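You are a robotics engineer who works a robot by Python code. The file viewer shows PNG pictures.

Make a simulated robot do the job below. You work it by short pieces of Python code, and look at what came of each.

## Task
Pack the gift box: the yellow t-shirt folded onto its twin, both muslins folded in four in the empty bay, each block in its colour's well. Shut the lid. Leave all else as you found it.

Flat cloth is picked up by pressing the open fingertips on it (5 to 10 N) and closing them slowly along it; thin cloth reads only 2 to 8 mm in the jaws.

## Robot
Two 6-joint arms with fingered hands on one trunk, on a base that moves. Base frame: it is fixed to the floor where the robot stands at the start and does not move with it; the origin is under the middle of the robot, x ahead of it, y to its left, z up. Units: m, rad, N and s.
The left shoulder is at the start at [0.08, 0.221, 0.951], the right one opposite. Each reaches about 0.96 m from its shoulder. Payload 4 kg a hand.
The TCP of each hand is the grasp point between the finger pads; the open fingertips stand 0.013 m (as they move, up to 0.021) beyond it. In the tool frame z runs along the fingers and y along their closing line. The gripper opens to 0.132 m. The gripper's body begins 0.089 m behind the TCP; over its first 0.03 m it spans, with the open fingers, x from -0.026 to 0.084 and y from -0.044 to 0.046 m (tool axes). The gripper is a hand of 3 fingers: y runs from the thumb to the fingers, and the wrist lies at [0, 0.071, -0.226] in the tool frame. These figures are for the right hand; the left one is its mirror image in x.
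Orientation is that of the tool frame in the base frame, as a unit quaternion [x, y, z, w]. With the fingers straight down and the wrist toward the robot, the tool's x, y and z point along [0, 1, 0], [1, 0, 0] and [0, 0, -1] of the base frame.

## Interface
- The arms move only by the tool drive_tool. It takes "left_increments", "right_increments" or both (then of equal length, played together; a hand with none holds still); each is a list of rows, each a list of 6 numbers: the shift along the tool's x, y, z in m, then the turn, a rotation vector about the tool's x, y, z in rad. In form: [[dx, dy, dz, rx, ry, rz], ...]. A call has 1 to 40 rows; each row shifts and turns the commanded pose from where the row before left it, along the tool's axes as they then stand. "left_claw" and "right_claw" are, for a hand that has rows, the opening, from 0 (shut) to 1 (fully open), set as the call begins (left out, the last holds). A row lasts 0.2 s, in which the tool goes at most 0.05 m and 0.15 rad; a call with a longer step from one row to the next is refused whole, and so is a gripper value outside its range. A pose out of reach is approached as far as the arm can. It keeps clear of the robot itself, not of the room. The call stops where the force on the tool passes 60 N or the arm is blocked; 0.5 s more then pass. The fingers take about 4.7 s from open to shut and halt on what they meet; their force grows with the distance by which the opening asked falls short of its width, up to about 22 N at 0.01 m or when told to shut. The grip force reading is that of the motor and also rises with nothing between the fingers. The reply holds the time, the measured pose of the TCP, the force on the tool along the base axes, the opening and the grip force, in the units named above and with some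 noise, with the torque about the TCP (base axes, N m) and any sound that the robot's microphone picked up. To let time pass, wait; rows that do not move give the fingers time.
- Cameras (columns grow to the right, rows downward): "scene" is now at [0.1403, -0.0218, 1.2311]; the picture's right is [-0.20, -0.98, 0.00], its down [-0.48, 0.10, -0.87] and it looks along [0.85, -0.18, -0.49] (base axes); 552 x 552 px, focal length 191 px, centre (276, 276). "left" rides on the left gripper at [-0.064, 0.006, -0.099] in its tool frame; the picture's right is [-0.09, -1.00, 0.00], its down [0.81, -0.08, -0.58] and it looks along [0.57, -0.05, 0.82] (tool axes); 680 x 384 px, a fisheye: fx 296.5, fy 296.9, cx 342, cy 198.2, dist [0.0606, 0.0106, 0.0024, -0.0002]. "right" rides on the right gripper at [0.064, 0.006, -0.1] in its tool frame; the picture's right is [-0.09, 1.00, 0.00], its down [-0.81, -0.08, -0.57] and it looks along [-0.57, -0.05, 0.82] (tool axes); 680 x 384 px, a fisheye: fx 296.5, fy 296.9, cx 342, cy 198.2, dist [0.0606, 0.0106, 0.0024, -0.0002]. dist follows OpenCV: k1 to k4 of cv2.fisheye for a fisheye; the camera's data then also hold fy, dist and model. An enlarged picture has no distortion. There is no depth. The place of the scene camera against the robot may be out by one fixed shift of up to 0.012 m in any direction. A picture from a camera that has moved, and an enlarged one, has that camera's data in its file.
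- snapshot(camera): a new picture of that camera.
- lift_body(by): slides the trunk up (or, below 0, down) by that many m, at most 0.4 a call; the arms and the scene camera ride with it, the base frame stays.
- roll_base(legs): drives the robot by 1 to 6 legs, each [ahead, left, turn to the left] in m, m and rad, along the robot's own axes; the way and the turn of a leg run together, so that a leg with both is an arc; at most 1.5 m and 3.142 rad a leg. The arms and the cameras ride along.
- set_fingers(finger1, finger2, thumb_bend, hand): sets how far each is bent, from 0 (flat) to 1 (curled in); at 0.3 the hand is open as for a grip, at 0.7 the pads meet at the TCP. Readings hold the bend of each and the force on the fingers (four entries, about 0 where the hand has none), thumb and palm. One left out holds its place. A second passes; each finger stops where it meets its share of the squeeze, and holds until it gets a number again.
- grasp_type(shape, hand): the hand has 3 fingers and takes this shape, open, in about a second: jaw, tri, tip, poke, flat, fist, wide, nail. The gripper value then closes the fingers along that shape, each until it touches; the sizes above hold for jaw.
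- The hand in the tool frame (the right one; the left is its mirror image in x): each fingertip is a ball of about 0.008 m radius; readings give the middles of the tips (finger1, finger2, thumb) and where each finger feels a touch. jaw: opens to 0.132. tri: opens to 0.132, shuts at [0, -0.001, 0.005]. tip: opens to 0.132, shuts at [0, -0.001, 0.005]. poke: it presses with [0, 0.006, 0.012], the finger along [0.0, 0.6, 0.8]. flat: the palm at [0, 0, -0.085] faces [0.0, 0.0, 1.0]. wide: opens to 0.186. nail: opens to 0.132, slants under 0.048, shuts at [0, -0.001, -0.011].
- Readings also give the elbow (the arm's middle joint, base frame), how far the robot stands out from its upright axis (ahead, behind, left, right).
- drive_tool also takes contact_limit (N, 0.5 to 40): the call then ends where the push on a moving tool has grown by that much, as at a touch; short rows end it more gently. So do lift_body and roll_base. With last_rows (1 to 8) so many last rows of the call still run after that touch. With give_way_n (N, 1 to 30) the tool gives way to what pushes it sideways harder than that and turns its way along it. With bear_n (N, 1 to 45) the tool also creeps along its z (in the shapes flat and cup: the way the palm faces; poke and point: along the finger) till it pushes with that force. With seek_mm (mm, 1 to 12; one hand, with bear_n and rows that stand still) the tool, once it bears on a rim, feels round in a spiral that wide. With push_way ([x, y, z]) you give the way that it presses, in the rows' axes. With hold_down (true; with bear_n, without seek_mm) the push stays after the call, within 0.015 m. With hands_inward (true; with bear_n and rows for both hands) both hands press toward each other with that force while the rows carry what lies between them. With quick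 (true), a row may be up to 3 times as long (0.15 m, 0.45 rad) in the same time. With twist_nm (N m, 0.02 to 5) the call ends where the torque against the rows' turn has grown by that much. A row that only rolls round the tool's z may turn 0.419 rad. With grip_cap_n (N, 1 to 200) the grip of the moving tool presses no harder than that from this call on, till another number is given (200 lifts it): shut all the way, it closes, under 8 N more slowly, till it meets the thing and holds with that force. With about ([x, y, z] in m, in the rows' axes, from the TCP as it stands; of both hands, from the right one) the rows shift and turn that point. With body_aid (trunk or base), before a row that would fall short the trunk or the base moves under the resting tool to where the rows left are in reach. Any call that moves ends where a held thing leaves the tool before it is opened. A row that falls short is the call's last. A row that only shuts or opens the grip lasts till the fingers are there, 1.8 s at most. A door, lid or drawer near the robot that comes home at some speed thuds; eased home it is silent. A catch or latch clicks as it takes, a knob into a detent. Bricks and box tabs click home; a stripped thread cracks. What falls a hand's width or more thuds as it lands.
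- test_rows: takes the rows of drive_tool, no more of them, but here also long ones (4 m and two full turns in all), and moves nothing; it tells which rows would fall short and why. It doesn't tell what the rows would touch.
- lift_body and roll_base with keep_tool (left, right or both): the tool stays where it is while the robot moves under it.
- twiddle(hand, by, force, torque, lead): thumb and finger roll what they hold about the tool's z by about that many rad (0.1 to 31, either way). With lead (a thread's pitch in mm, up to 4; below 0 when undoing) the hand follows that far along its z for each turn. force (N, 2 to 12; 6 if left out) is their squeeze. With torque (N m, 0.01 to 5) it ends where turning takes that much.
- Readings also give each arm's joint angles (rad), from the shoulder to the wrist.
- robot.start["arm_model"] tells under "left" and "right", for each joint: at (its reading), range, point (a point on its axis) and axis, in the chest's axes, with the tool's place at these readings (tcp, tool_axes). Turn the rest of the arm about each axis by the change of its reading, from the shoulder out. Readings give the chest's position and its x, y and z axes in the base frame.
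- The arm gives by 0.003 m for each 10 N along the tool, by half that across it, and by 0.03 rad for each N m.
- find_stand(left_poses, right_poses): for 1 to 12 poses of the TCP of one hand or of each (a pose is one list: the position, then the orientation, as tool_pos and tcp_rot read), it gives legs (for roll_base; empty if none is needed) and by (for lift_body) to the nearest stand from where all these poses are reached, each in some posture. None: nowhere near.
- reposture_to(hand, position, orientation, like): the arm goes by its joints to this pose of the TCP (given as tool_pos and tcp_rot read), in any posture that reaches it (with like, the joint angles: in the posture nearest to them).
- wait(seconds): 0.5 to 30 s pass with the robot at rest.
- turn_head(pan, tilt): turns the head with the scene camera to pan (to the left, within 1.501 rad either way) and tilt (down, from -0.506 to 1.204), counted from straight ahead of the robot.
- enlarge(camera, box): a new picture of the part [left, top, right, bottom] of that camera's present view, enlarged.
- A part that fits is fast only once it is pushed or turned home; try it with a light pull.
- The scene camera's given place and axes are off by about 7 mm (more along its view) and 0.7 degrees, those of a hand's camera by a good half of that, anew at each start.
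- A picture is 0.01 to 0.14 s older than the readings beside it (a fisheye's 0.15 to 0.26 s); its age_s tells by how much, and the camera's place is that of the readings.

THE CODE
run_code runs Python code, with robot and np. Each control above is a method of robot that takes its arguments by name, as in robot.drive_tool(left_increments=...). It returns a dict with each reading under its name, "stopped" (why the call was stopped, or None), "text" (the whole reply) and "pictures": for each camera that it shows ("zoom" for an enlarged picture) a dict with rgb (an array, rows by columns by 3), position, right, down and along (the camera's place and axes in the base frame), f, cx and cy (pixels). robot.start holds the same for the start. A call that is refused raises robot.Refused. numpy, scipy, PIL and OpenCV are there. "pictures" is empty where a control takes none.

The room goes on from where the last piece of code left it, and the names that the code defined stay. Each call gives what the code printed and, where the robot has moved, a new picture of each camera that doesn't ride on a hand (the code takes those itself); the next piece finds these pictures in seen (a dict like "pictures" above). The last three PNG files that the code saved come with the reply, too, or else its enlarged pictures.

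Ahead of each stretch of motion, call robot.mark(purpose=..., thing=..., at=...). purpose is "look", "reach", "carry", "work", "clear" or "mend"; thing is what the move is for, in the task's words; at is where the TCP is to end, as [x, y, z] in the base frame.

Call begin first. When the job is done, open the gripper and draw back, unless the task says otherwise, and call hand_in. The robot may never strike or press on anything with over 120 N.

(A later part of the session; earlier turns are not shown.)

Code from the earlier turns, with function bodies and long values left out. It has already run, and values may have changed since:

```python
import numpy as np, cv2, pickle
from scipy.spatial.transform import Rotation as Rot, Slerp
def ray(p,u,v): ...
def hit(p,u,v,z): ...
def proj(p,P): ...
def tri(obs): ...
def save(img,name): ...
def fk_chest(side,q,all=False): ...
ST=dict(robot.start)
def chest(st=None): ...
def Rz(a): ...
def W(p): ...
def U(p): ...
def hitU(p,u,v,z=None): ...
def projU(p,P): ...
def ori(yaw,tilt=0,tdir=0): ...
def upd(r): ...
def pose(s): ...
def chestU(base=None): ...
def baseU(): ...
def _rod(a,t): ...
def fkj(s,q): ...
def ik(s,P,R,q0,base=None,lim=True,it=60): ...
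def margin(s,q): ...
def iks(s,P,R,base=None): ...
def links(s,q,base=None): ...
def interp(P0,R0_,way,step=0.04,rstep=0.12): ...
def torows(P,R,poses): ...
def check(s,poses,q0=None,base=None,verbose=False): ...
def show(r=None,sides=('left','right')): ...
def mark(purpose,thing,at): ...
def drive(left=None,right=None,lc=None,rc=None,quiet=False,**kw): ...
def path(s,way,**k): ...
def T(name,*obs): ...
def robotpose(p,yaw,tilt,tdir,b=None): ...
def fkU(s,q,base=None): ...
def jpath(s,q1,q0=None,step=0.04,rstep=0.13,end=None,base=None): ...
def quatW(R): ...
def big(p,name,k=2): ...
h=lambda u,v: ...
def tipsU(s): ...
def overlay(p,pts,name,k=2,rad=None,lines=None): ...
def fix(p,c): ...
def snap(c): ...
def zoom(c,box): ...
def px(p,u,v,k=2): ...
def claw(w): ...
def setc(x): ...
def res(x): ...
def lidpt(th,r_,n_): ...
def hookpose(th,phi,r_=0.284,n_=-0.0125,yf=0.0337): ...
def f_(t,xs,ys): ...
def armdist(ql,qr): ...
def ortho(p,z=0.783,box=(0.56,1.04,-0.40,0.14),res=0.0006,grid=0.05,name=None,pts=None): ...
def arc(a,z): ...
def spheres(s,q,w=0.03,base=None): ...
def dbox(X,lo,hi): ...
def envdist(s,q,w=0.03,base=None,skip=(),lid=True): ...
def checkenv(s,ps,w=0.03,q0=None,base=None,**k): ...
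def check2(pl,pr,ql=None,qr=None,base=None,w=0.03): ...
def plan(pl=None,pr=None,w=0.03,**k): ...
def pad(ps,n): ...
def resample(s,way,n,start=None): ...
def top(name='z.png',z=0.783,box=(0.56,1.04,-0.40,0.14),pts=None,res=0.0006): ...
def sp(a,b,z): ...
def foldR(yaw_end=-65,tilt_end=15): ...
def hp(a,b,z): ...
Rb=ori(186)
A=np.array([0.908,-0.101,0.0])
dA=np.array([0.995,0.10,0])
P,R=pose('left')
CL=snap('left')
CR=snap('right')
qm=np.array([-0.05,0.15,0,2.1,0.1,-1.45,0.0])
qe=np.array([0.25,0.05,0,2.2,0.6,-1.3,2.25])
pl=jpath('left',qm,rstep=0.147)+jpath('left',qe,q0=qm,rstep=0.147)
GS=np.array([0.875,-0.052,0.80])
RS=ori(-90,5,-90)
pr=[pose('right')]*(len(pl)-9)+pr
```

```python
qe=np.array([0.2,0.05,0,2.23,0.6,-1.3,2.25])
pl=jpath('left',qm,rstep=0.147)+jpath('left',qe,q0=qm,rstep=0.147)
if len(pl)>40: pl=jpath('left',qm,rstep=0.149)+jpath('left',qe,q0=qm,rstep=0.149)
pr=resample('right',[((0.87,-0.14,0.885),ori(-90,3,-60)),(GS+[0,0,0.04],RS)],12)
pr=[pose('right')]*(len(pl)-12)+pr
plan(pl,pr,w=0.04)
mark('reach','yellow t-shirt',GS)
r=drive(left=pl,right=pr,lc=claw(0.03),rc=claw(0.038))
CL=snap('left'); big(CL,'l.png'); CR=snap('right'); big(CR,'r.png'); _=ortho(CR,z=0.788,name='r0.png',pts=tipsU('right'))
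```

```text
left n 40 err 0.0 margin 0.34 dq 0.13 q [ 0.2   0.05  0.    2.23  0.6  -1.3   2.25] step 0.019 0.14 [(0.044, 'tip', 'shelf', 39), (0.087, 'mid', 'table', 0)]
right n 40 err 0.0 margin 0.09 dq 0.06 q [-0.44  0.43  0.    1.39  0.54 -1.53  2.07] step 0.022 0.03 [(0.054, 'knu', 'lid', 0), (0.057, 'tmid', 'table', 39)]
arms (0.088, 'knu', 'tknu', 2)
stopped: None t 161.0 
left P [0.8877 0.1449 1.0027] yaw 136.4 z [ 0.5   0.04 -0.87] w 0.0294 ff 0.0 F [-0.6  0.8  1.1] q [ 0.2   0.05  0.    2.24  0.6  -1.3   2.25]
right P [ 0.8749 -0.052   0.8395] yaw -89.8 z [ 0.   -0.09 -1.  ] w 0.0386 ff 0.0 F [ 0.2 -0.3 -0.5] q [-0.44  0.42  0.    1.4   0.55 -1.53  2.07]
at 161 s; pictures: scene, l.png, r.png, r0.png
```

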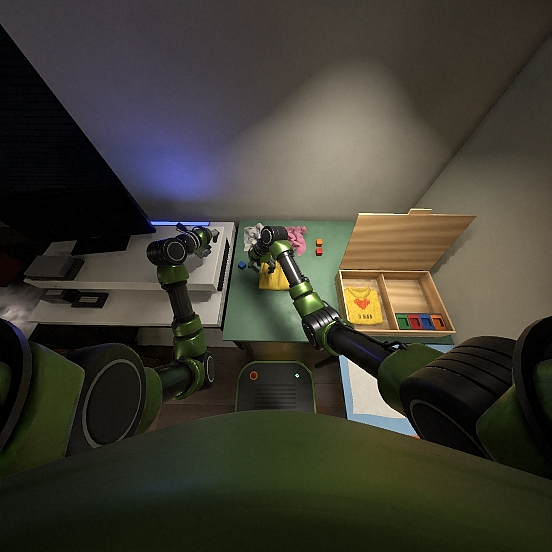

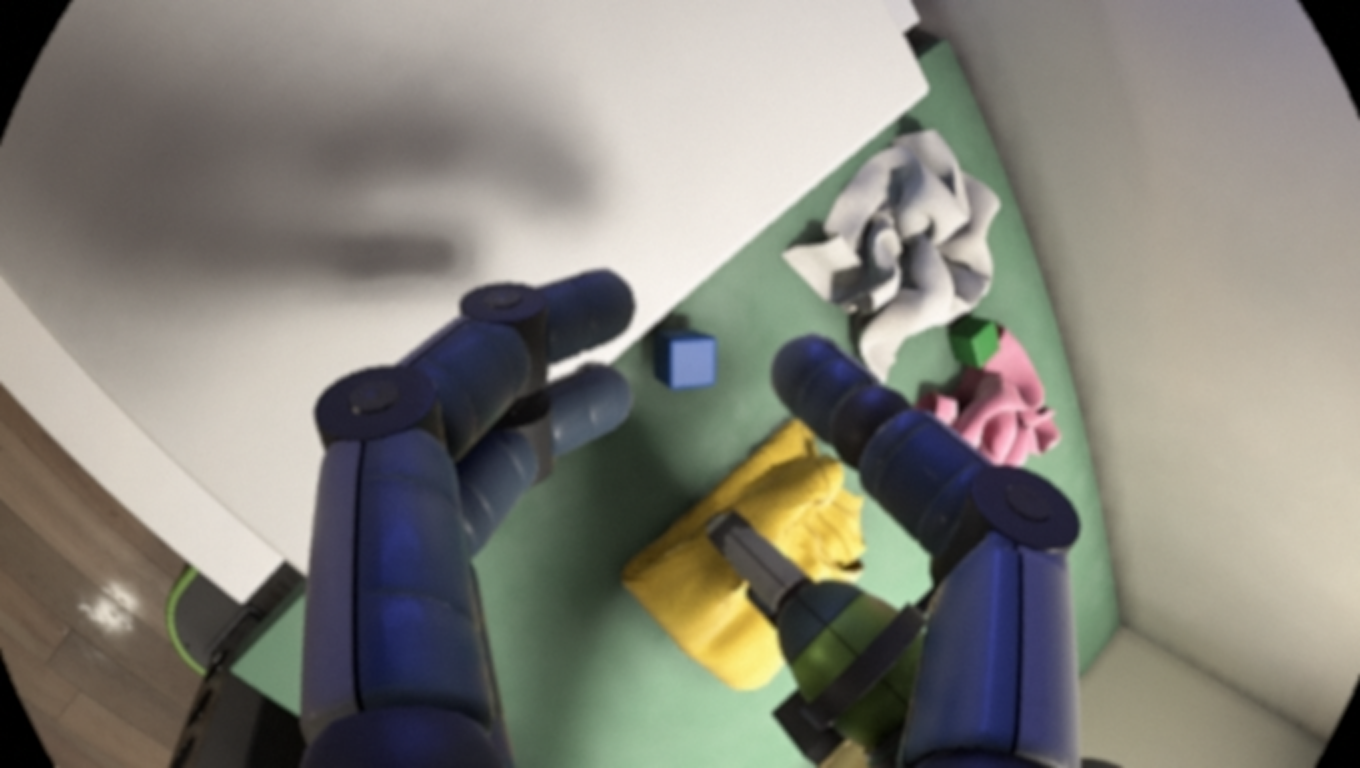

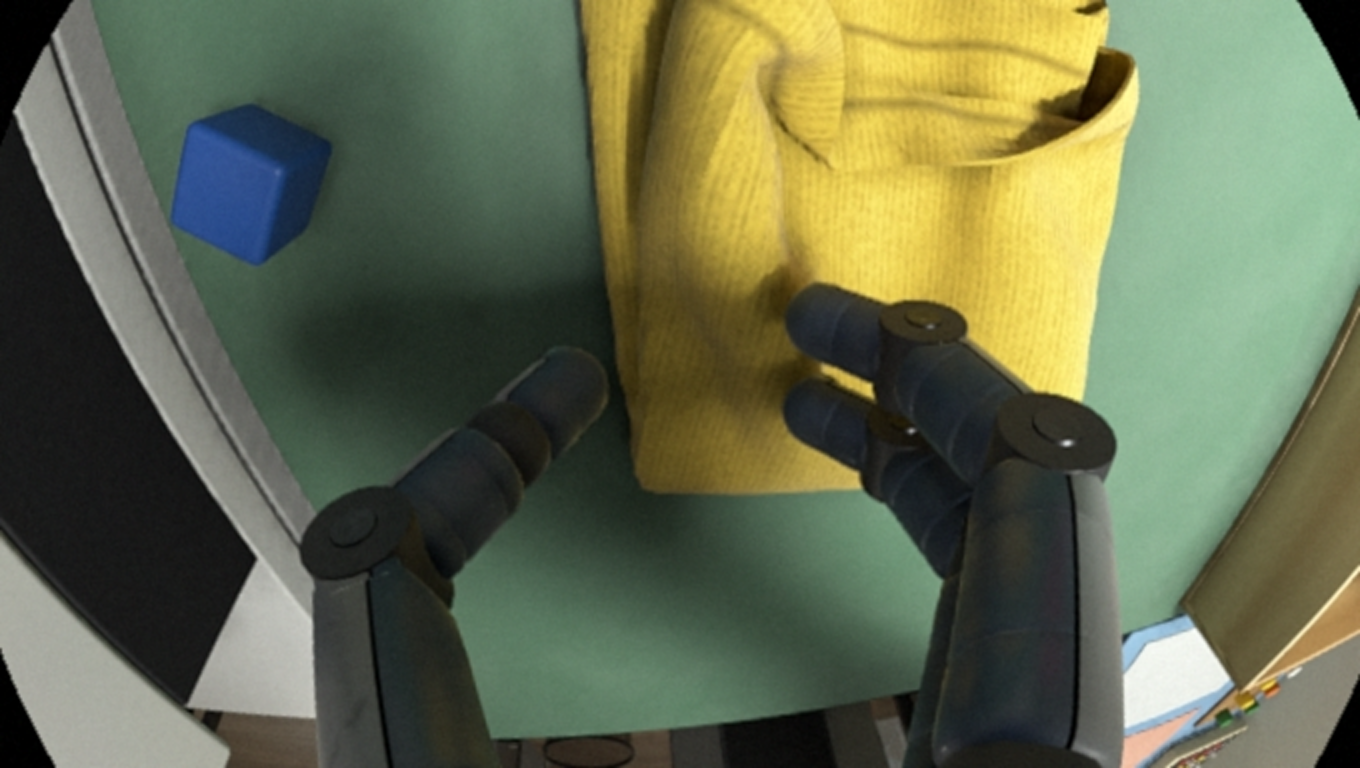

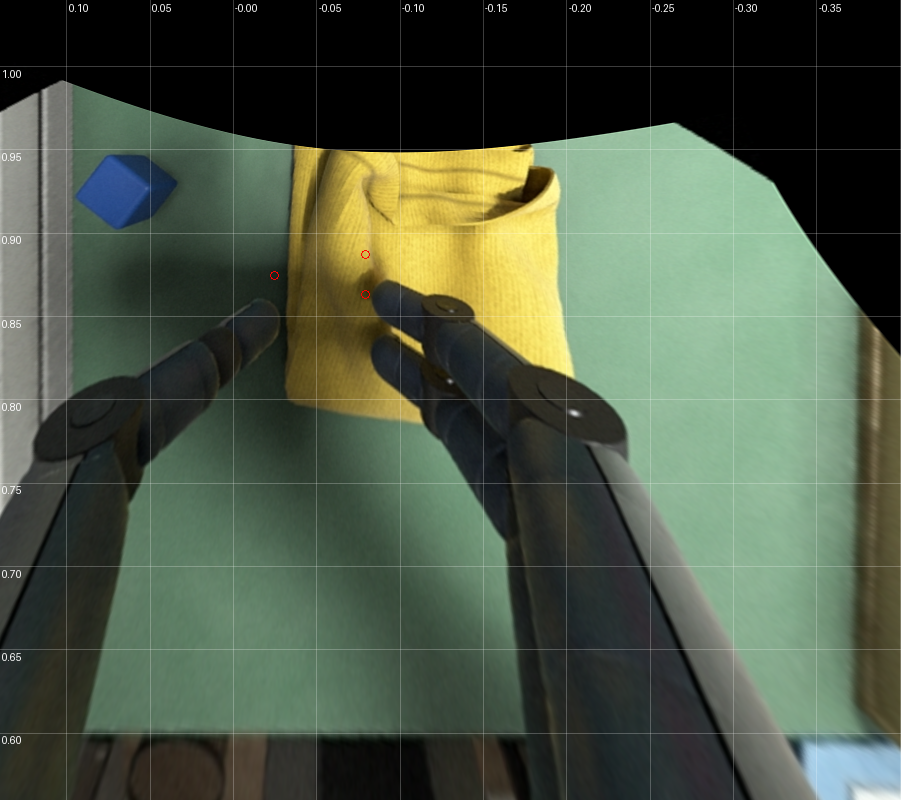

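```python
GS=np.array([0.882,-0.049,0.8015])
r=drive(right=path('right',[(GS+[0,0,0.014],RS,1),(GS,RS,1)]),quiet=True)
r=drive(right=[pose('right')]*6,bear_n=8); print(tipsU('right'))
mark('carry','yellow t-shirt',(0.735,-0.535,0.85))
PR,_=pose('right')
r=drive(right=pad(path('right',[(PR+[0,-0.016,0],None,7)]),10),rc=0,bear_n=8); print(ST['right_fingertips'])
PR,_=pose('right')
r=drive(right=path('right',[(PR+[0,-0.002,0.012],None,1),(PR+[0,-0.02,0.055],ori(-90),3)]))
CL=snap('left'); big(CL,'l.png'); CR=snap('right'); big(CR,'r.png'); Zb=zoom('left',[280,180,460,360]); save(Zb['rgb'],'z.png')
```

```text
stopped: None t 163.6 
right P [ 0.8824 -0.0488  0.7997] yaw -90.4 z [-0.   -0.09 -1.  ] w 0.0392 ff 0.0 F [-0.3  0.3  6.8] q [-0.44  0.44  0.    1.26  0.54 -1.42  2.02]
[[ 0.8942 -0.076   0.797 ]
 [ 0.8703 -0.0758  0.7979]
 [ 0.8822 -0.0214  0.7932]]
stopped: None t 166.3 
right P [ 0.8828 -0.0647  0.8014] yaw -90.3 z [-0.   -0.09 -1.  ] w 0.0006 ff 22.1 F [-0.5 -0.2  7.7] q [-0.41  0.42  0.    1.29  0.55 -1.45  2.  ]
[[0.0123, 0.0074, 0.0049], [-0.0119, 0.0096, 0.0047], [0.0003, -0.0076, 0.0044]]
stopped: None t 167.7 
right P [ 0.8821 -0.0855  0.853 ] yaw -89.8 z [-0.  0. -1.] w 0.0003 ff 22.0 F [-0.3 -0.1 -0.4] q [-0.34  0.39  0.    1.48  0.65 -1.58  2.01]
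at 169 s; pictures: scene, l.png, r.png, z.png
```

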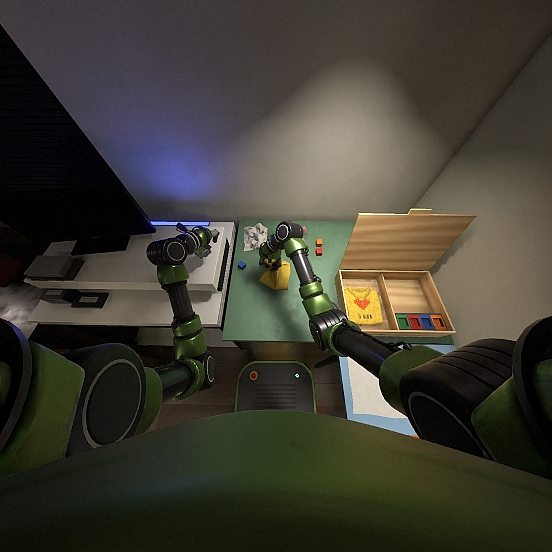

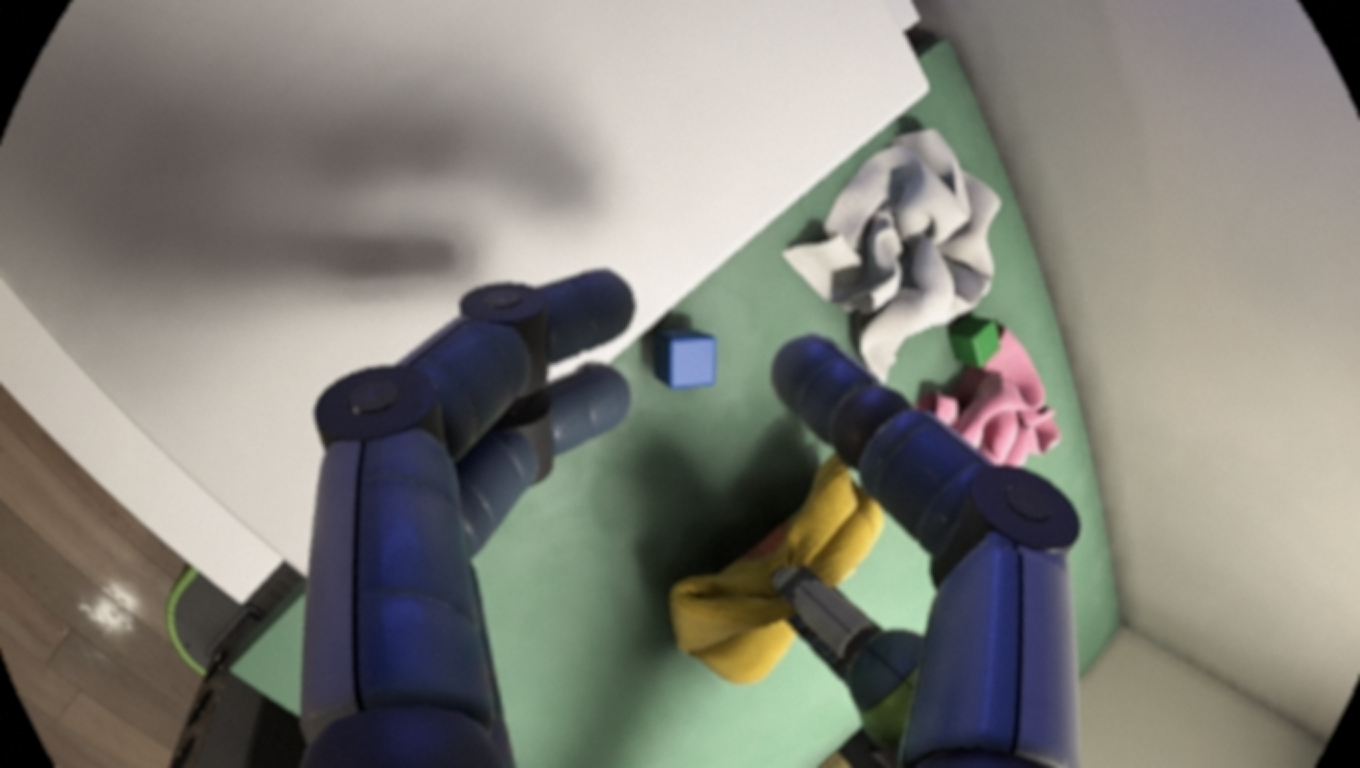

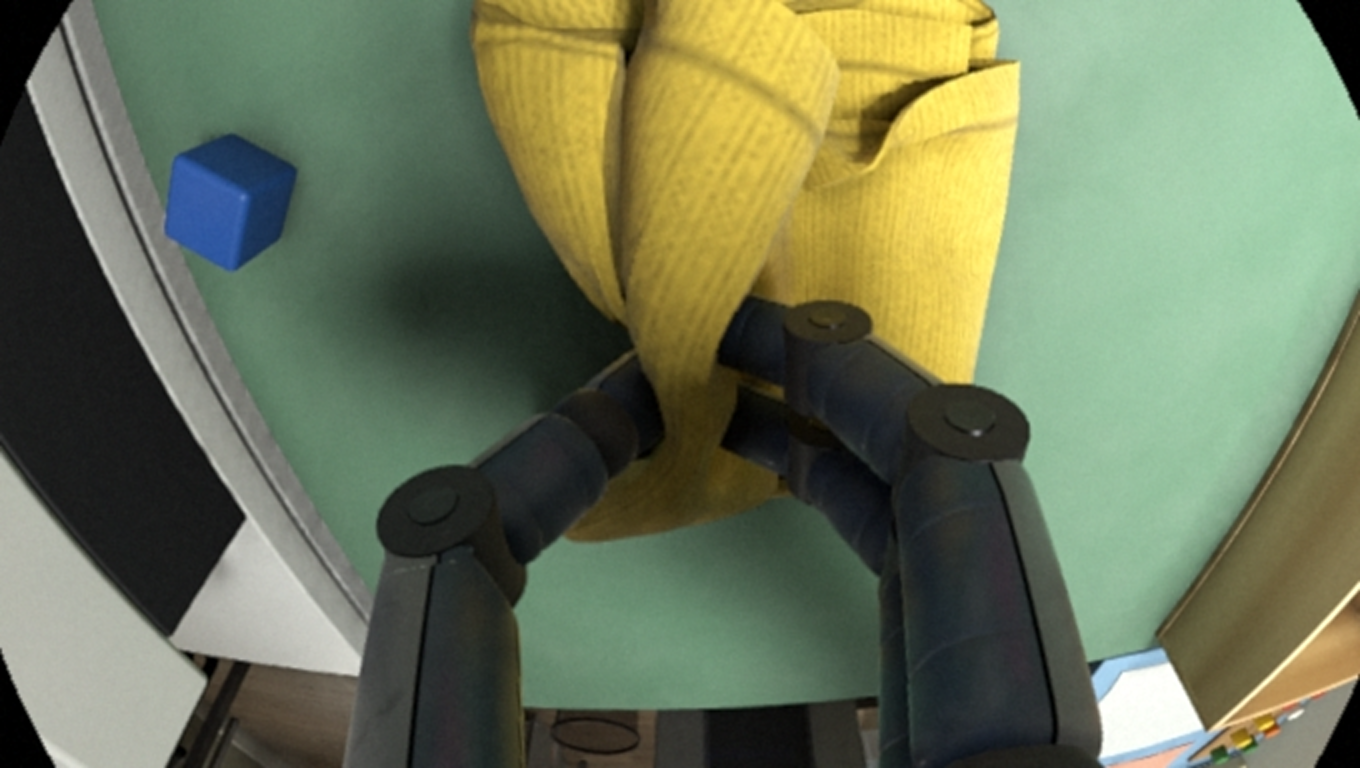

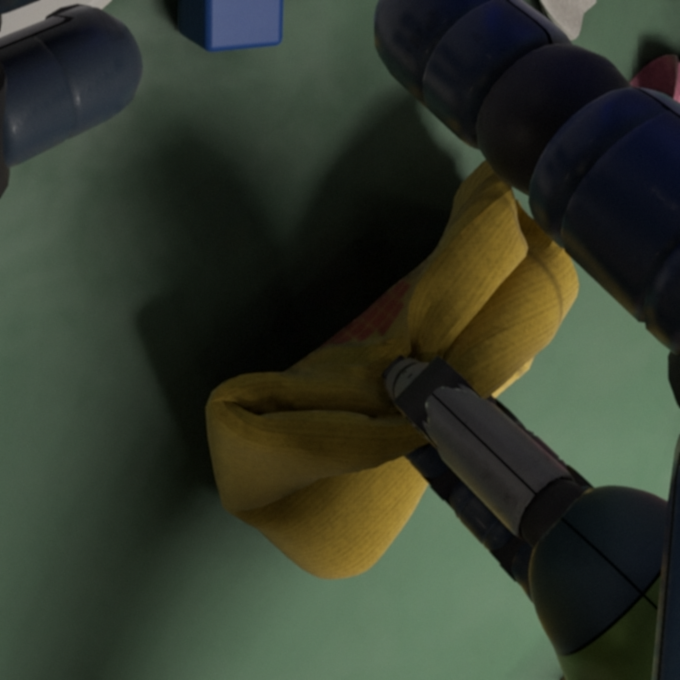

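```python
b=baseU(); print(b)
key=[((0.88,-0.15,0.93),ori(-90)),((0.80,-0.25,1.0),ori(-90)),((0.735,-0.36,1.01),ori(-90)),((0.735,-0.44,1.01),ori(-90)),((0.735,-0.44,0.93),ori(-90)),((0.735,-0.49,0.905),ori(-90,10,90)),((0.735,-0.53,0.865),ori(-90,25,90))]
for dz in (0,0.1,0.15,0.2):
    bb=(b[0],b[1],b[2],b[3]+dz); q=np.array(ST['right_joint angles']); o=[]
    for P_,R_ in key:
        q,e=ik('right',P_,R_,q,bb,lim=False); o.append('%.2f/%.2f(%.3f)'%(q[3],q[5],e))
    print(dz,o)
```

```text
(np.float64(0.3173872979704968), np.float64(-0.10969518260610661), np.float64(0.43001095500736375), np.float64(1.3509))
0 ['1.69/-1.83(0.000)', '2.10/-2.15(0.000)', '2.27/-2.37(0.000)', '2.18/-2.47(0.000)', '2.07/-2.34(0.000)', '1.85/-2.37(0.000)', '1.46/-2.39(0.000)']
0.1 ['1.50/-1.62(0.000)', '1.96/-1.96(0.000)', '2.13/-2.19(0.000)', '2.04/-2.31(0.000)', '1.88/-2.14(0.000)', '1.63/-2.21(0.000)', '1.15/-2.24(0.000)']
0.15 ['1.36/-1.51(0.000)', '1.86/-1.85(0.000)', '2.03/-2.08(0.000)', '1.95/-2.21(0.000)', '1.76/-2.03(0.000)', '1.48/-2.11(0.000)', '0.92/-2.12(0.000)']
0.2 ['1.20/-1.40(0.000)', '1.75/-1.74(0.000)', '1.92/-1.98(0.000)', '1.83/-2.10(0.000)', '1.61/-1.92(0.000)', '1.31/-1.99(0.000)', '0.54/-1.94(0.000)']
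at 169 s; pictures: none, as the robot has not moved
```

```python
def ori2(yaw,fwd=0,side=0):
    """fingers lean forward (+u) by fwd and toward +v by side"""
    return Rot.from_rotvec([np.radians(side),0,0]).as_matrix()@ori(yaw,fwd,0)
for du,dz in((0,0.12),(0,0.18),(0,0.22),(-0.08,0.12),(-0.08,0.18)):
  for yaw,fwd,side in((-90,0,0),(-90,10,0),(-95,8,-5),(-90,15,0)):
    bb=(b[0]+du,b[1],b[2],b[3]+dz); q=np.array(ST['right_joint angles']); o=[]
    for P_,sd in[((0.88,-0.15,0.93),0),((0.735,-0.36,1.0),0),((0.735,-0.45,1.0),0),((0.735,-0.44,0.93),0),((0.735,-0.49,0.90),5),((0.735,-0.53,0.85),12)]:
        q,e=ik('right',P_,ori2(yaw,fwd,side+sd),q,bb,lim=False); o.append('%.2f/%.2f%s'%(q[3],q[5],'!' if e>1e-3 else ''))
    print(du,dz,yaw,fwd,side,o)
```

```text
0 0.12 -90 0 0 ['1.45/-1.58', '2.07/-2.13', '1.97/-2.26', '1.83/-2.10', '1.62/-2.13', '1.27/-2.09']
0 0.12 -90 10 0 ['1.58/-1.46', '2.17/-2.01', '2.06/-2.16', '1.92/-2.00', '1.71/-2.05', '1.37/-2.04']
0 0.12 -95 8 -5 ['1.57/-1.45', '2.19/-1.97', '2.10/-2.11', '1.96/-1.94', '1.76/-1.98', '1.44/-1.97']
0 0.12 -90 15 0 ['1.64/-1.39', '2.21/-1.95', '2.10/-2.11', '1.95/-1.95', '1.74/-2.01', '1.40/-2.01']
0 0.18 -90 0 0 ['1.27/-1.44', '1.94/-2.00', '1.84/-2.13', '1.67/-1.97', '1.44/-1.99', '1.01/-1.94']
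0 0.18 -90 10 0 ['1.41/-1.33', '2.03/-1.88', '1.93/-2.04', '1.76/-1.87', '1.53/-1.92', '1.13/-1.90']
0 0.18 -95 8 -5 ['1.41/-1.30', '2.06/-1.82', '1.97/-1.97', '1.80/-1.80', '1.59/-1.84', '1.22/-1.83']
0 0.18 -90 15 0 ['1.47/-1.26', '2.07/-1.81', '1.96/-1.99', '1.79/-1.82', '1.56/-1.88', '1.16/-1.87']
0 0.22 -90 0 0 ['1.12/-1.35', '1.84/-1.91', '1.74/-2.05', '1.55/-1.87', '1.29/-1.89', '0.77/-1.80']
0 0.22 -90 10 0 ['1.28/-1.23', '1.93/-1.79', '1.83/-1.95', '1.64/-1.78', '1.39/-1.83', '0.91/-1.78']
0 0.22 -95 8 -5 ['1.27/-1.20', '1.96/-1.73', '1.87/-1.88', '1.68/-1.70', '1.45/-1.75', '1.03/-1.72']
0 0.22 -90 15 0 ['1.34/-1.16', '1.96/-1.73', '1.86/-1.90', '1.67/-1.74', '1.42/-1.79', '0.96/-1.77']
-0.08 0.12 -90 0 0 ['1.07/-1.49', '1.84/-2.06', '1.74/-2.17', '1.60/-2.01', '1.38/-2.02', '0.97/-1.95']
-0.08 0.12 -90 10 0 ['1.26/-1.40', '1.95/-1.95', '1.85/-2.07', '1.71/-1.92', '1.50/-1.94', '1.12/-1.91']
-0.08 0.12 -95 8 -5 ['1.25/-1.38', '1.97/-1.92', '1.88/-2.03', '1.75/-1.86', '1.55/-1.88', '1.21/-1.85']
-0.08 0.12 -90 15 0 ['1.34/-1.35', '2.00/-1.89', '1.90/-2.02', '1.76/-1.87', '1.54/-1.90', '1.18/-1.88']
-0.08 0.18 -90 0 0 ['0.83/-1.34', '1.71/-1.94', '1.61/-2.04', '1.43/-1.88', '1.17/-1.88', '0.59/-1.75']
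-0.08 0.18 -90 10 0 ['1.06/-1.26', '1.82/-1.83', '1.72/-1.95', '1.55/-1.79', '1.30/-1.81', '0.82/-1.75']
-0.08 0.18 -95 8 -5 ['1.05/-1.23', '1.84/-1.78', '1.76/-1.90', '1.59/-1.73', '1.36/-1.75', '0.94/-1.70']
-0.08 0.18 -90 15 0 ['1.15/-1.21', '1.87/-1.77', '1.77/-1.90', '1.59/-1.74', '1.35/-1.77', '0.89/-1.73']
at 169 s; pictures: none, as the robot has not moved
```

```python
r=upd(robot.lift_body(by=0.20)); show(r)
CL=snap('left'); big(CL,'l.png'); CR=snap('right'); big(CR,'r.png'); Za=zoom('scene',[235,225,335,325]); save(Za['rgb'],'z.png')
```

```text
stopped: None t 171.9 
left P [0.8884 0.1446 1.2016] yaw 136.4 z [ 0.5   0.04 -0.87] w 0.0294 ff 0.0 F [-0.7  0.6  1.1] q [ 0.2   0.05  0.    2.24  0.6  -1.3   2.25]
right P [ 0.8826 -0.0852  1.0526] yaw -89.8 z [-0.  0. -1.] w 0.0001 ff 22.3 F [-0.4 -0.1 -0.4] q [-0.34  0.39  0.    1.48  0.65 -1.58  2.01]
at 174 s; pictures: scene, l.png, r.png, z.png
```

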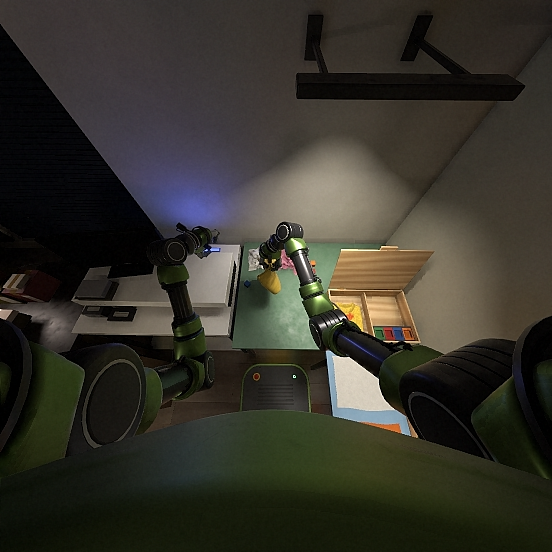

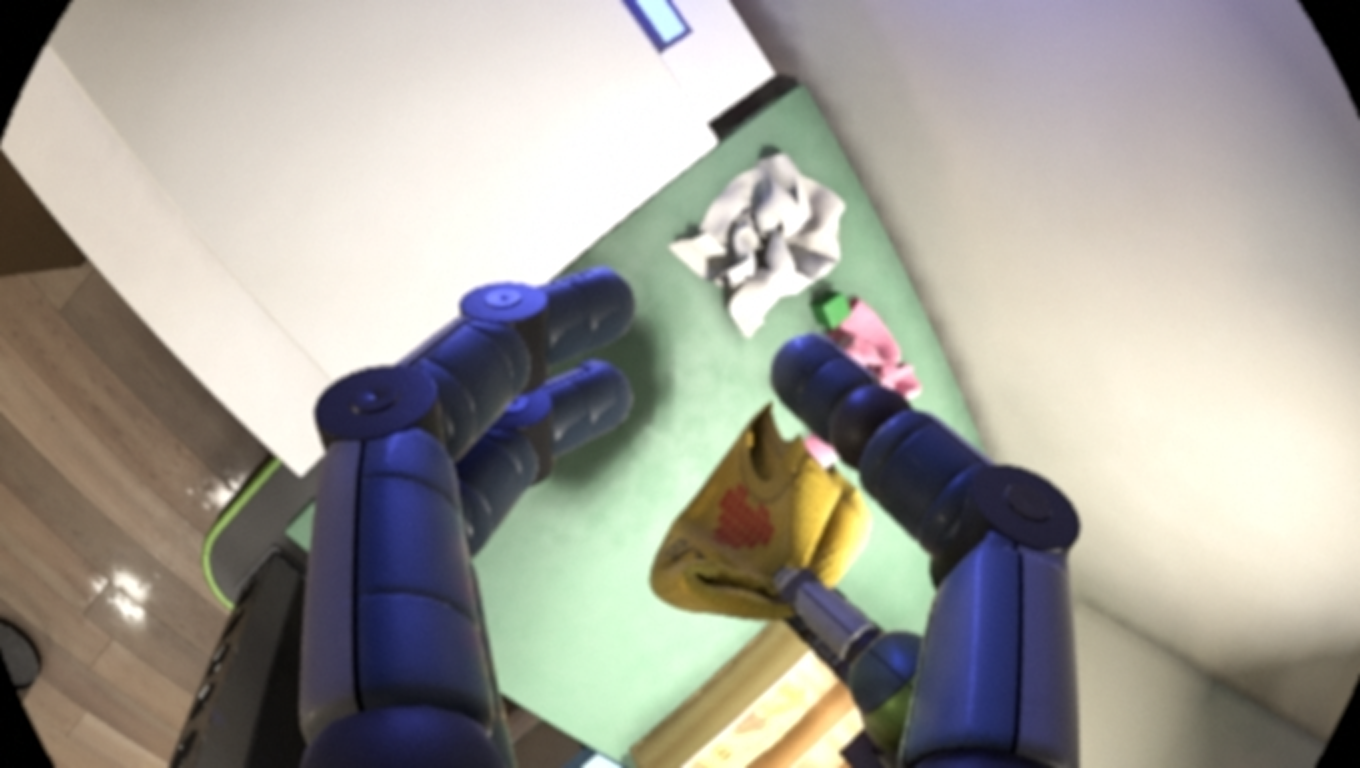

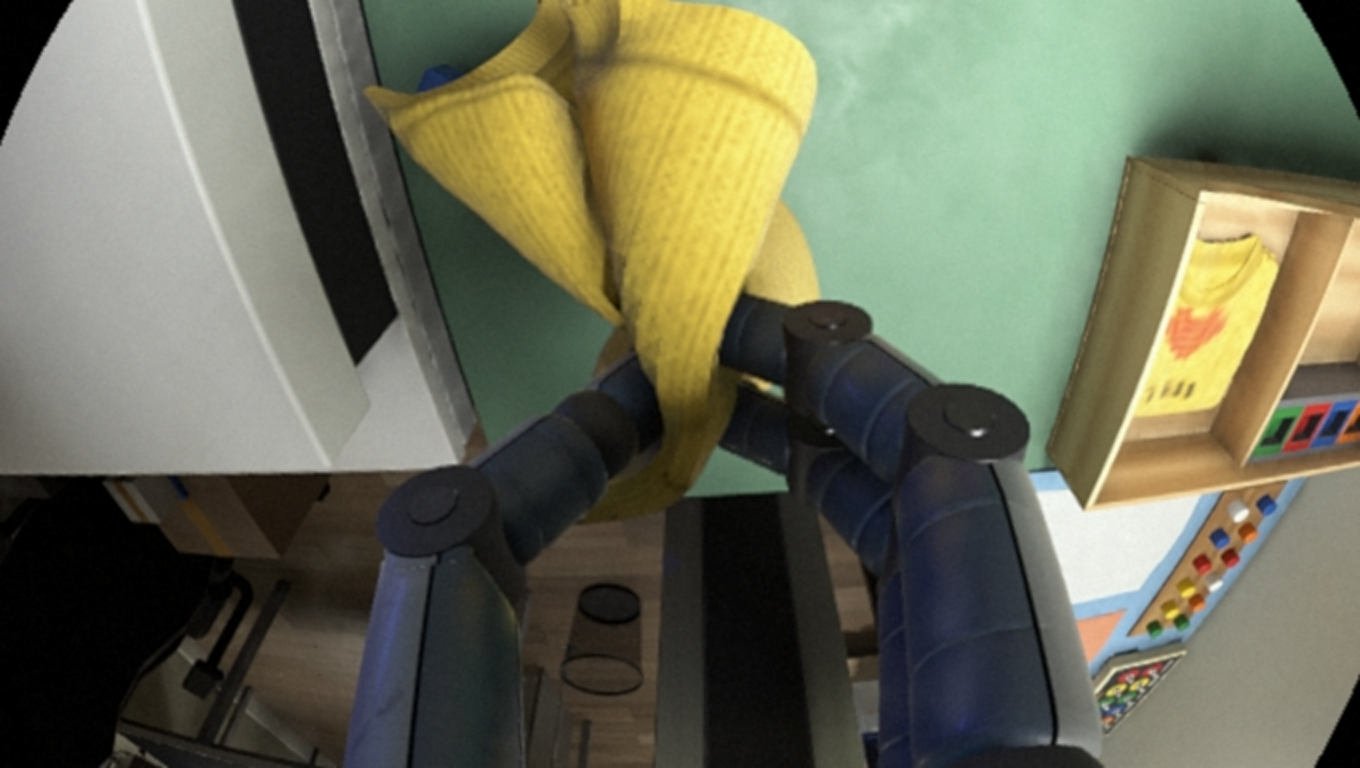

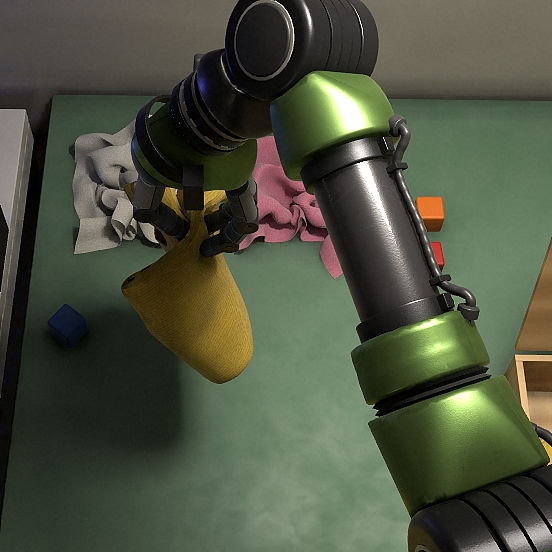

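```python
T('near top',(Za,123,287),px(CL,652,575)); 
for uu in (0.79,0.80,0.82,0.84):
    o=U(Za['position']); d=U(ray(Za,222,382)); print(uu,(o+d*(uu-o[0])/d[0]).round(3))
for zz in (0.90,0.92,0.94,0.96): print(zz,hitU(*px(CL,770,403),zz).round(3),hitU(*px(CL,745,517),zz+0.05).round(3))
T('shoulder top',px(CR,366,92),px(CL,838,470),(Za,122,186))
print(U(CL['position']))
```

```text
near top [ 0.8325 -0.0193  1.0333] [0.0098 0.0098]
0.79 [ 0.79  -0.106  0.96 ]
0.8 [ 0.8   -0.106  0.937]
0.82 [ 0.82  -0.106  0.892]
0.84 [ 0.84  -0.106  0.847]
0.9 [ 0.979 -0.067  0.9  ] [ 0.896 -0.095  0.95 ]
0.92 [ 0.974 -0.054  0.92 ] [ 0.894 -0.079  0.97 ]
0.94 [ 0.968 -0.041  0.94 ] [ 0.893 -0.063  0.99 ]
0.96 [ 0.963 -0.028  0.96 ] [ 0.891 -0.047  1.01 ]
shoulder top [ 0.9437 -0.0284  1.0483] [0.0065 0.0098 0.0137]
[0.8669 0.199  1.3132]
at 174 s; pictures: none, as the robot has not moved
```

```python
pr=resample('right',[((0.80,-0.20,1.025),ori2(-91,4,2)),((0.73,-0.33,1.005),ori2(-92,7,3)),((0.724,-0.405,0.995),ori2(-92,7,4)),((0.724,-0.418,0.965),ori2(-92,6,7)),((0.725,-0.42,0.925),ori2(-92,5,10))],18)
fin=resample('right',[((0.726,-0.45,0.908),ori2(-92,5,15)),((0.727,-0.49,0.888),ori2(-92,5,22)),((0.728,-0.522,0.856),ori2(-92,5,28))],10,start=pr[-1])
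plan(None,pr+fin,w=0.0)
r=drive(right=pr)
CR=snap('right'); big(CR,'r.png'); Za=zoom('scene',[315,275,405,365]); save(Za['rgb'],'z.png'); CL=snap('left'); big(CL,'l.png')
```

```text
right n 28 err 0.0003 margin 0.0 dq 0.21 q [ 0.87  0.47  0.    0.53  0.8  -1.93  0.64] step 0.026 0.04 [(0.013, 'knu', 'div', 27), (0.052, 'ttip', 'bL', 18), (0.12, 'cam', 'lid', 12)]
arms (0.18, 'tknu', 'body', 0)
stopped: None t 180.1 
right P [ 0.7239 -0.4202  0.9251] yaw -92.3 z [ 0.1   0.18 -0.98] w 0.0001 ff 21.5 F [-0.4  0.7  0.5] q [ 0.59 -0.05  0.    1.61  0.83 -1.91  1.15]
at 181 s; pictures: scene, r.png, z.png, l.png
```

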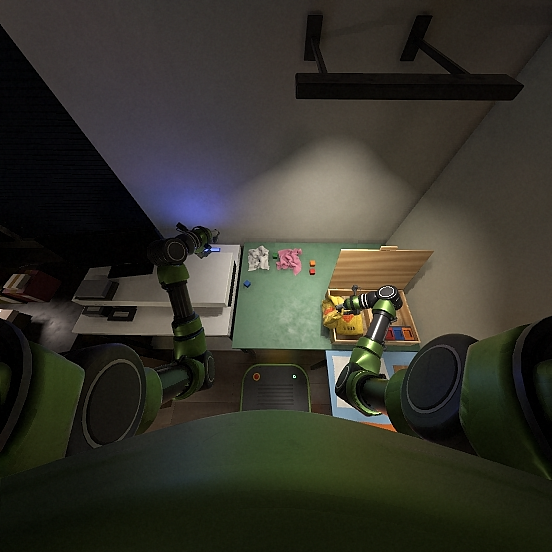

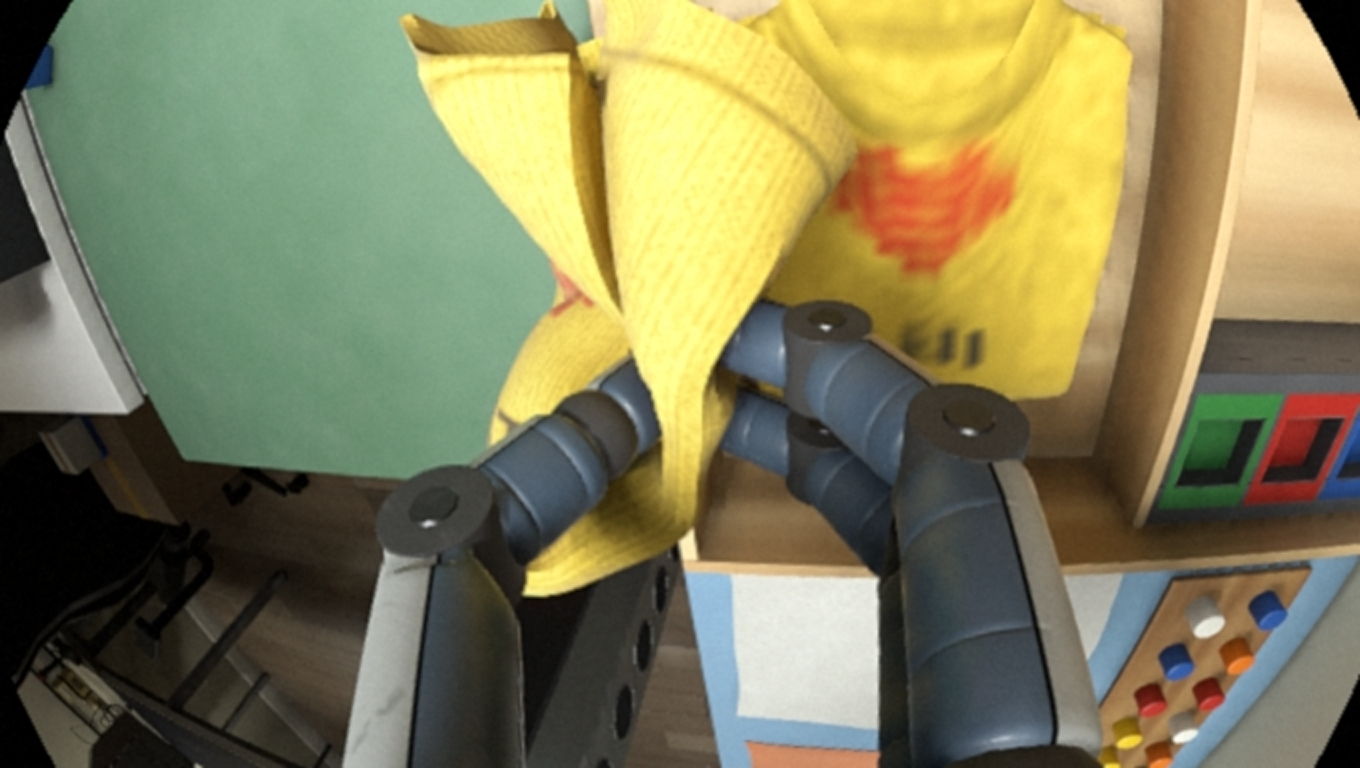

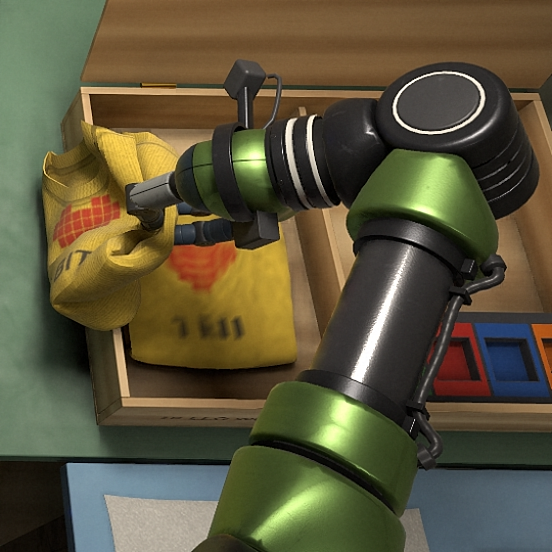

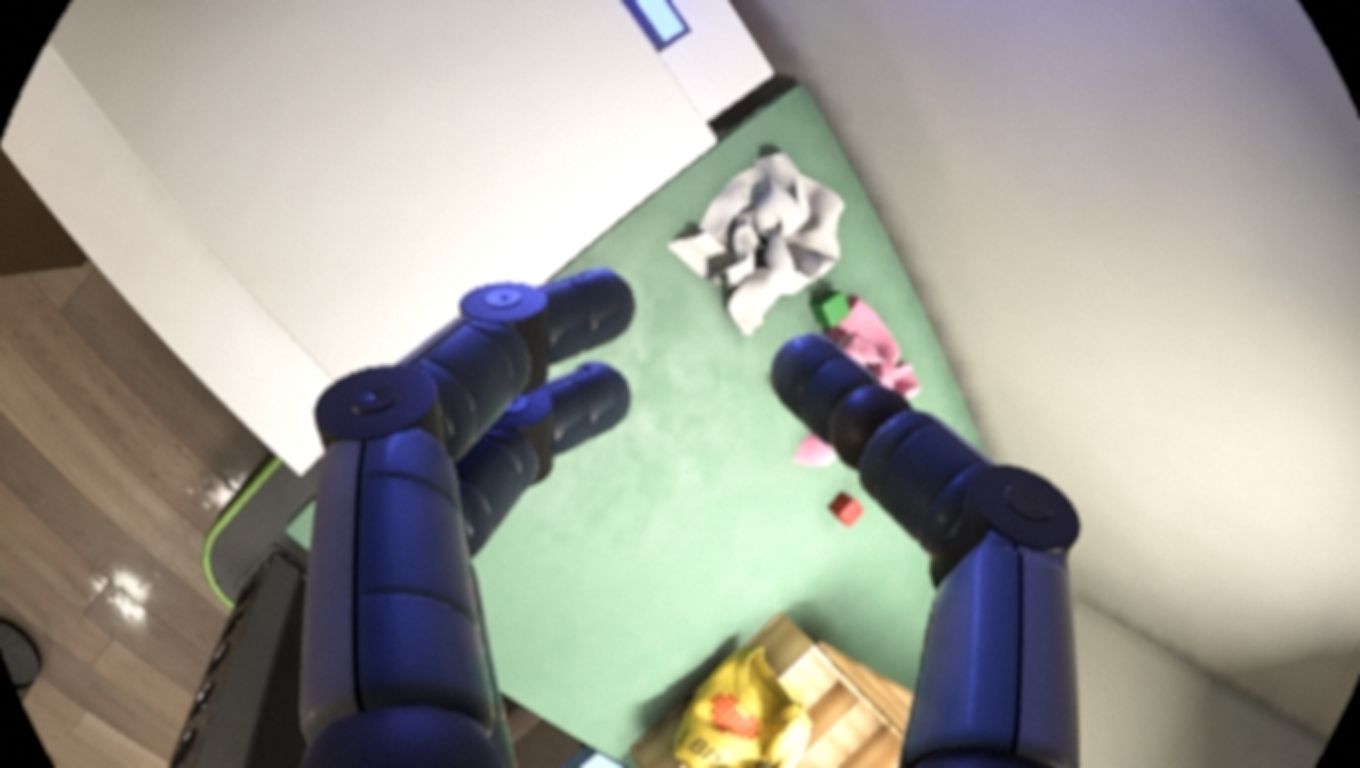

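```python
fin=resample('right',[((0.726,-0.46,0.91),ori2(-92,6,13)),((0.728,-0.50,0.885),ori2(-92,7,17)),((0.729,-0.525,0.868),ori2(-92,7,21))],10)
plan(None,fin,w=0.0)
r=drive(right=fin)
CR=snap('right'); big(CR,'r.png'); Za=zoom('scene',[315,275,405,365]); save(Za['rgb'],'z.png')
```

```text
right n 10 err 0.0 margin 0.04 dq 0.11 q [ 0.85  0.3   0.    0.92  0.8  -1.95  0.76] step 0.014 0.03 [(0.029, 'knu', 'div', 9), (0.054, 'ttip', 'bL', 0)]
arms (0.31, 'elb', 'elb', 0)
stopped: None t 183.9 
right P [ 0.7288 -0.525   0.868 ] yaw -92.1 z [ 0.12  0.35 -0.93] w 0.0001 ff 22.0 F [-0.4  1.1  0.4] q [ 0.85  0.29  0.    0.94  0.8  -1.96  0.77]
at 184 s; pictures: scene, r.png, z.png
```

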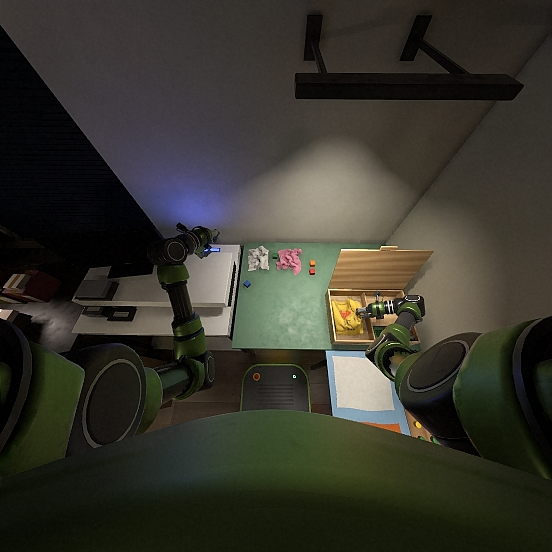

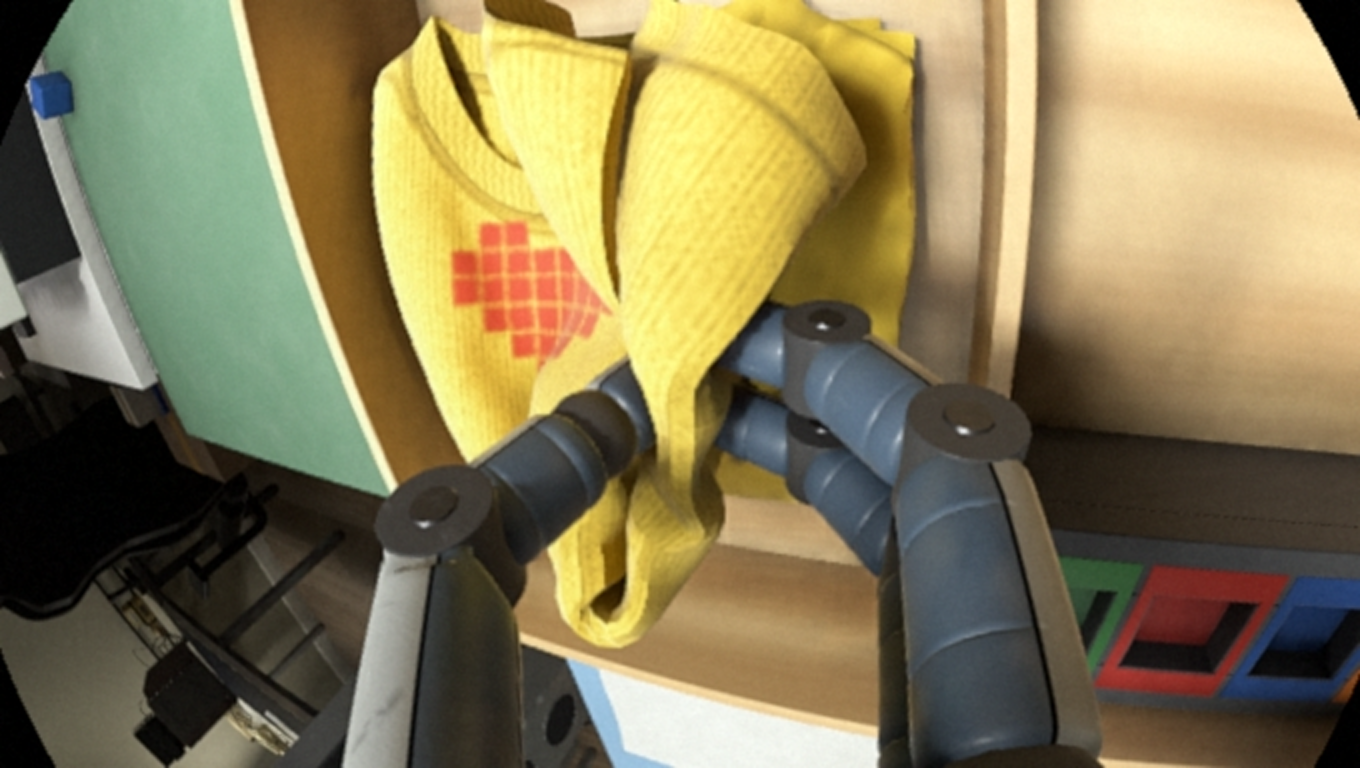

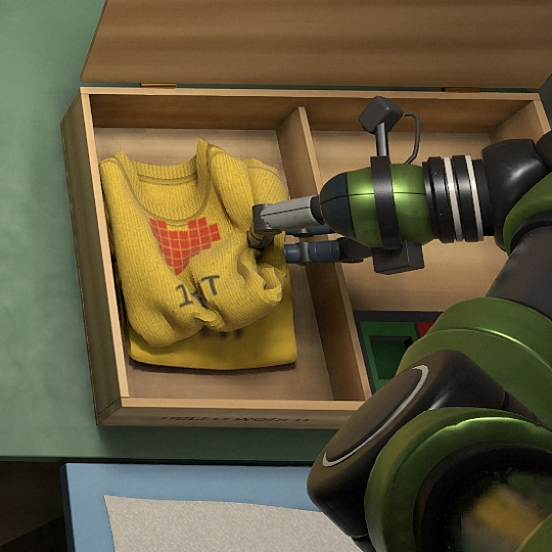

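```python
T('shoulder L',(Za,101,161),px(CR,378,82)); T('collar L',(Za,119,151),px(CR,432,17)); T('heart',(Za,150,220),px(CR,453,253)); T('collar R',(Za,200,140),px(CR,490,2)); T('near R',(Za,275,300),px(CR,612,645))
for z in (0.81,0.825,0.84): print(z,hitU(Za,150,348,z).round(3),hitU(Za,128,310,z).round(3))
```

```text
shoulder L [ 0.8096 -0.4098  0.8269] [0. 0.]
collar L [ 0.8242 -0.4302  0.8173] [0.001 0.001]
heart [ 0.7524 -0.4395  0.8399] [0.0009 0.0009]
collar R [ 0.8142 -0.4866  0.8607] [0.0015 0.0015]
near R [ 0.6698 -0.5062  0.8941] [0.0009 0.0009]
0.81 [ 0.652 -0.433  0.81 ] [ 0.683 -0.419  0.81 ]
0.825 [ 0.649 -0.428  0.825] [ 0.679 -0.415  0.825]
0.84 [ 0.645 -0.423  0.84 ] [ 0.675 -0.41   0.84 ]
at 184 s; pictures: none, as the robot has not moved
```

```python
fin=resample('right',[((0.726,-0.541,0.85),ori2(-92,7,16))],5)
op=interp(*fin[-1],[((0.726,-0.548,0.853),ori2(-92,6,8),6)])
plan(None,fin,w=0.0); plan(None,fin+op,w=0.035)
r=drive(right=fin)
mark('clear','yellow t-shirt',(0.726,-0.56,0.90))
r=drive(right=path('right',[((0.726,-0.548,0.853),ori2(-92,6,8),6)]),rc=claw(0.035))
CR=snap('right'); big(CR,'r.png'); Za=zoom('scene',[315,275,405,365]); save(Za['rgb'],'z.png')
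```

```text
right n 5 err 0.0001 margin 0.07 dq 0.02 q [ 0.85  0.3   0.    0.9   0.73 -1.88  0.71] step 0.005 0.02 [(0.007, 'mid', 'div', 4)]
arms (0.39, 'up', 'up', 0)
right n 11 err 0.0001 margin 0.07 dq 0.03 q [ 0.82  0.22  0.    1.07  0.65 -1.84  0.77] step 0.005 0.02 [(-0.004, 'mid', 'div', 4)]
arms (0.381, 'up', 'up', 10)
stopped: None t 185.5 
right P [ 0.7261 -0.5404  0.8498] yaw -92.0 z [ 0.12  0.28 -0.95] w 0.0001 ff 22.2 F [-0.1  0.9  0.5] q [ 0.86  0.3   0.    0.91  0.73 -1.89  0.71]
stopped: None t 187.1 
right P [ 0.726  -0.5481  0.8541] yaw -92.2 z [ 0.11  0.14 -0.98] w 0.0356 ff 0.1 F [-0.2  0.8  0.5] q [ 0.82  0.22  0.    1.09  0.66 -1.85  0.77]
at 188 s; pictures: scene, r.png, z.png
```

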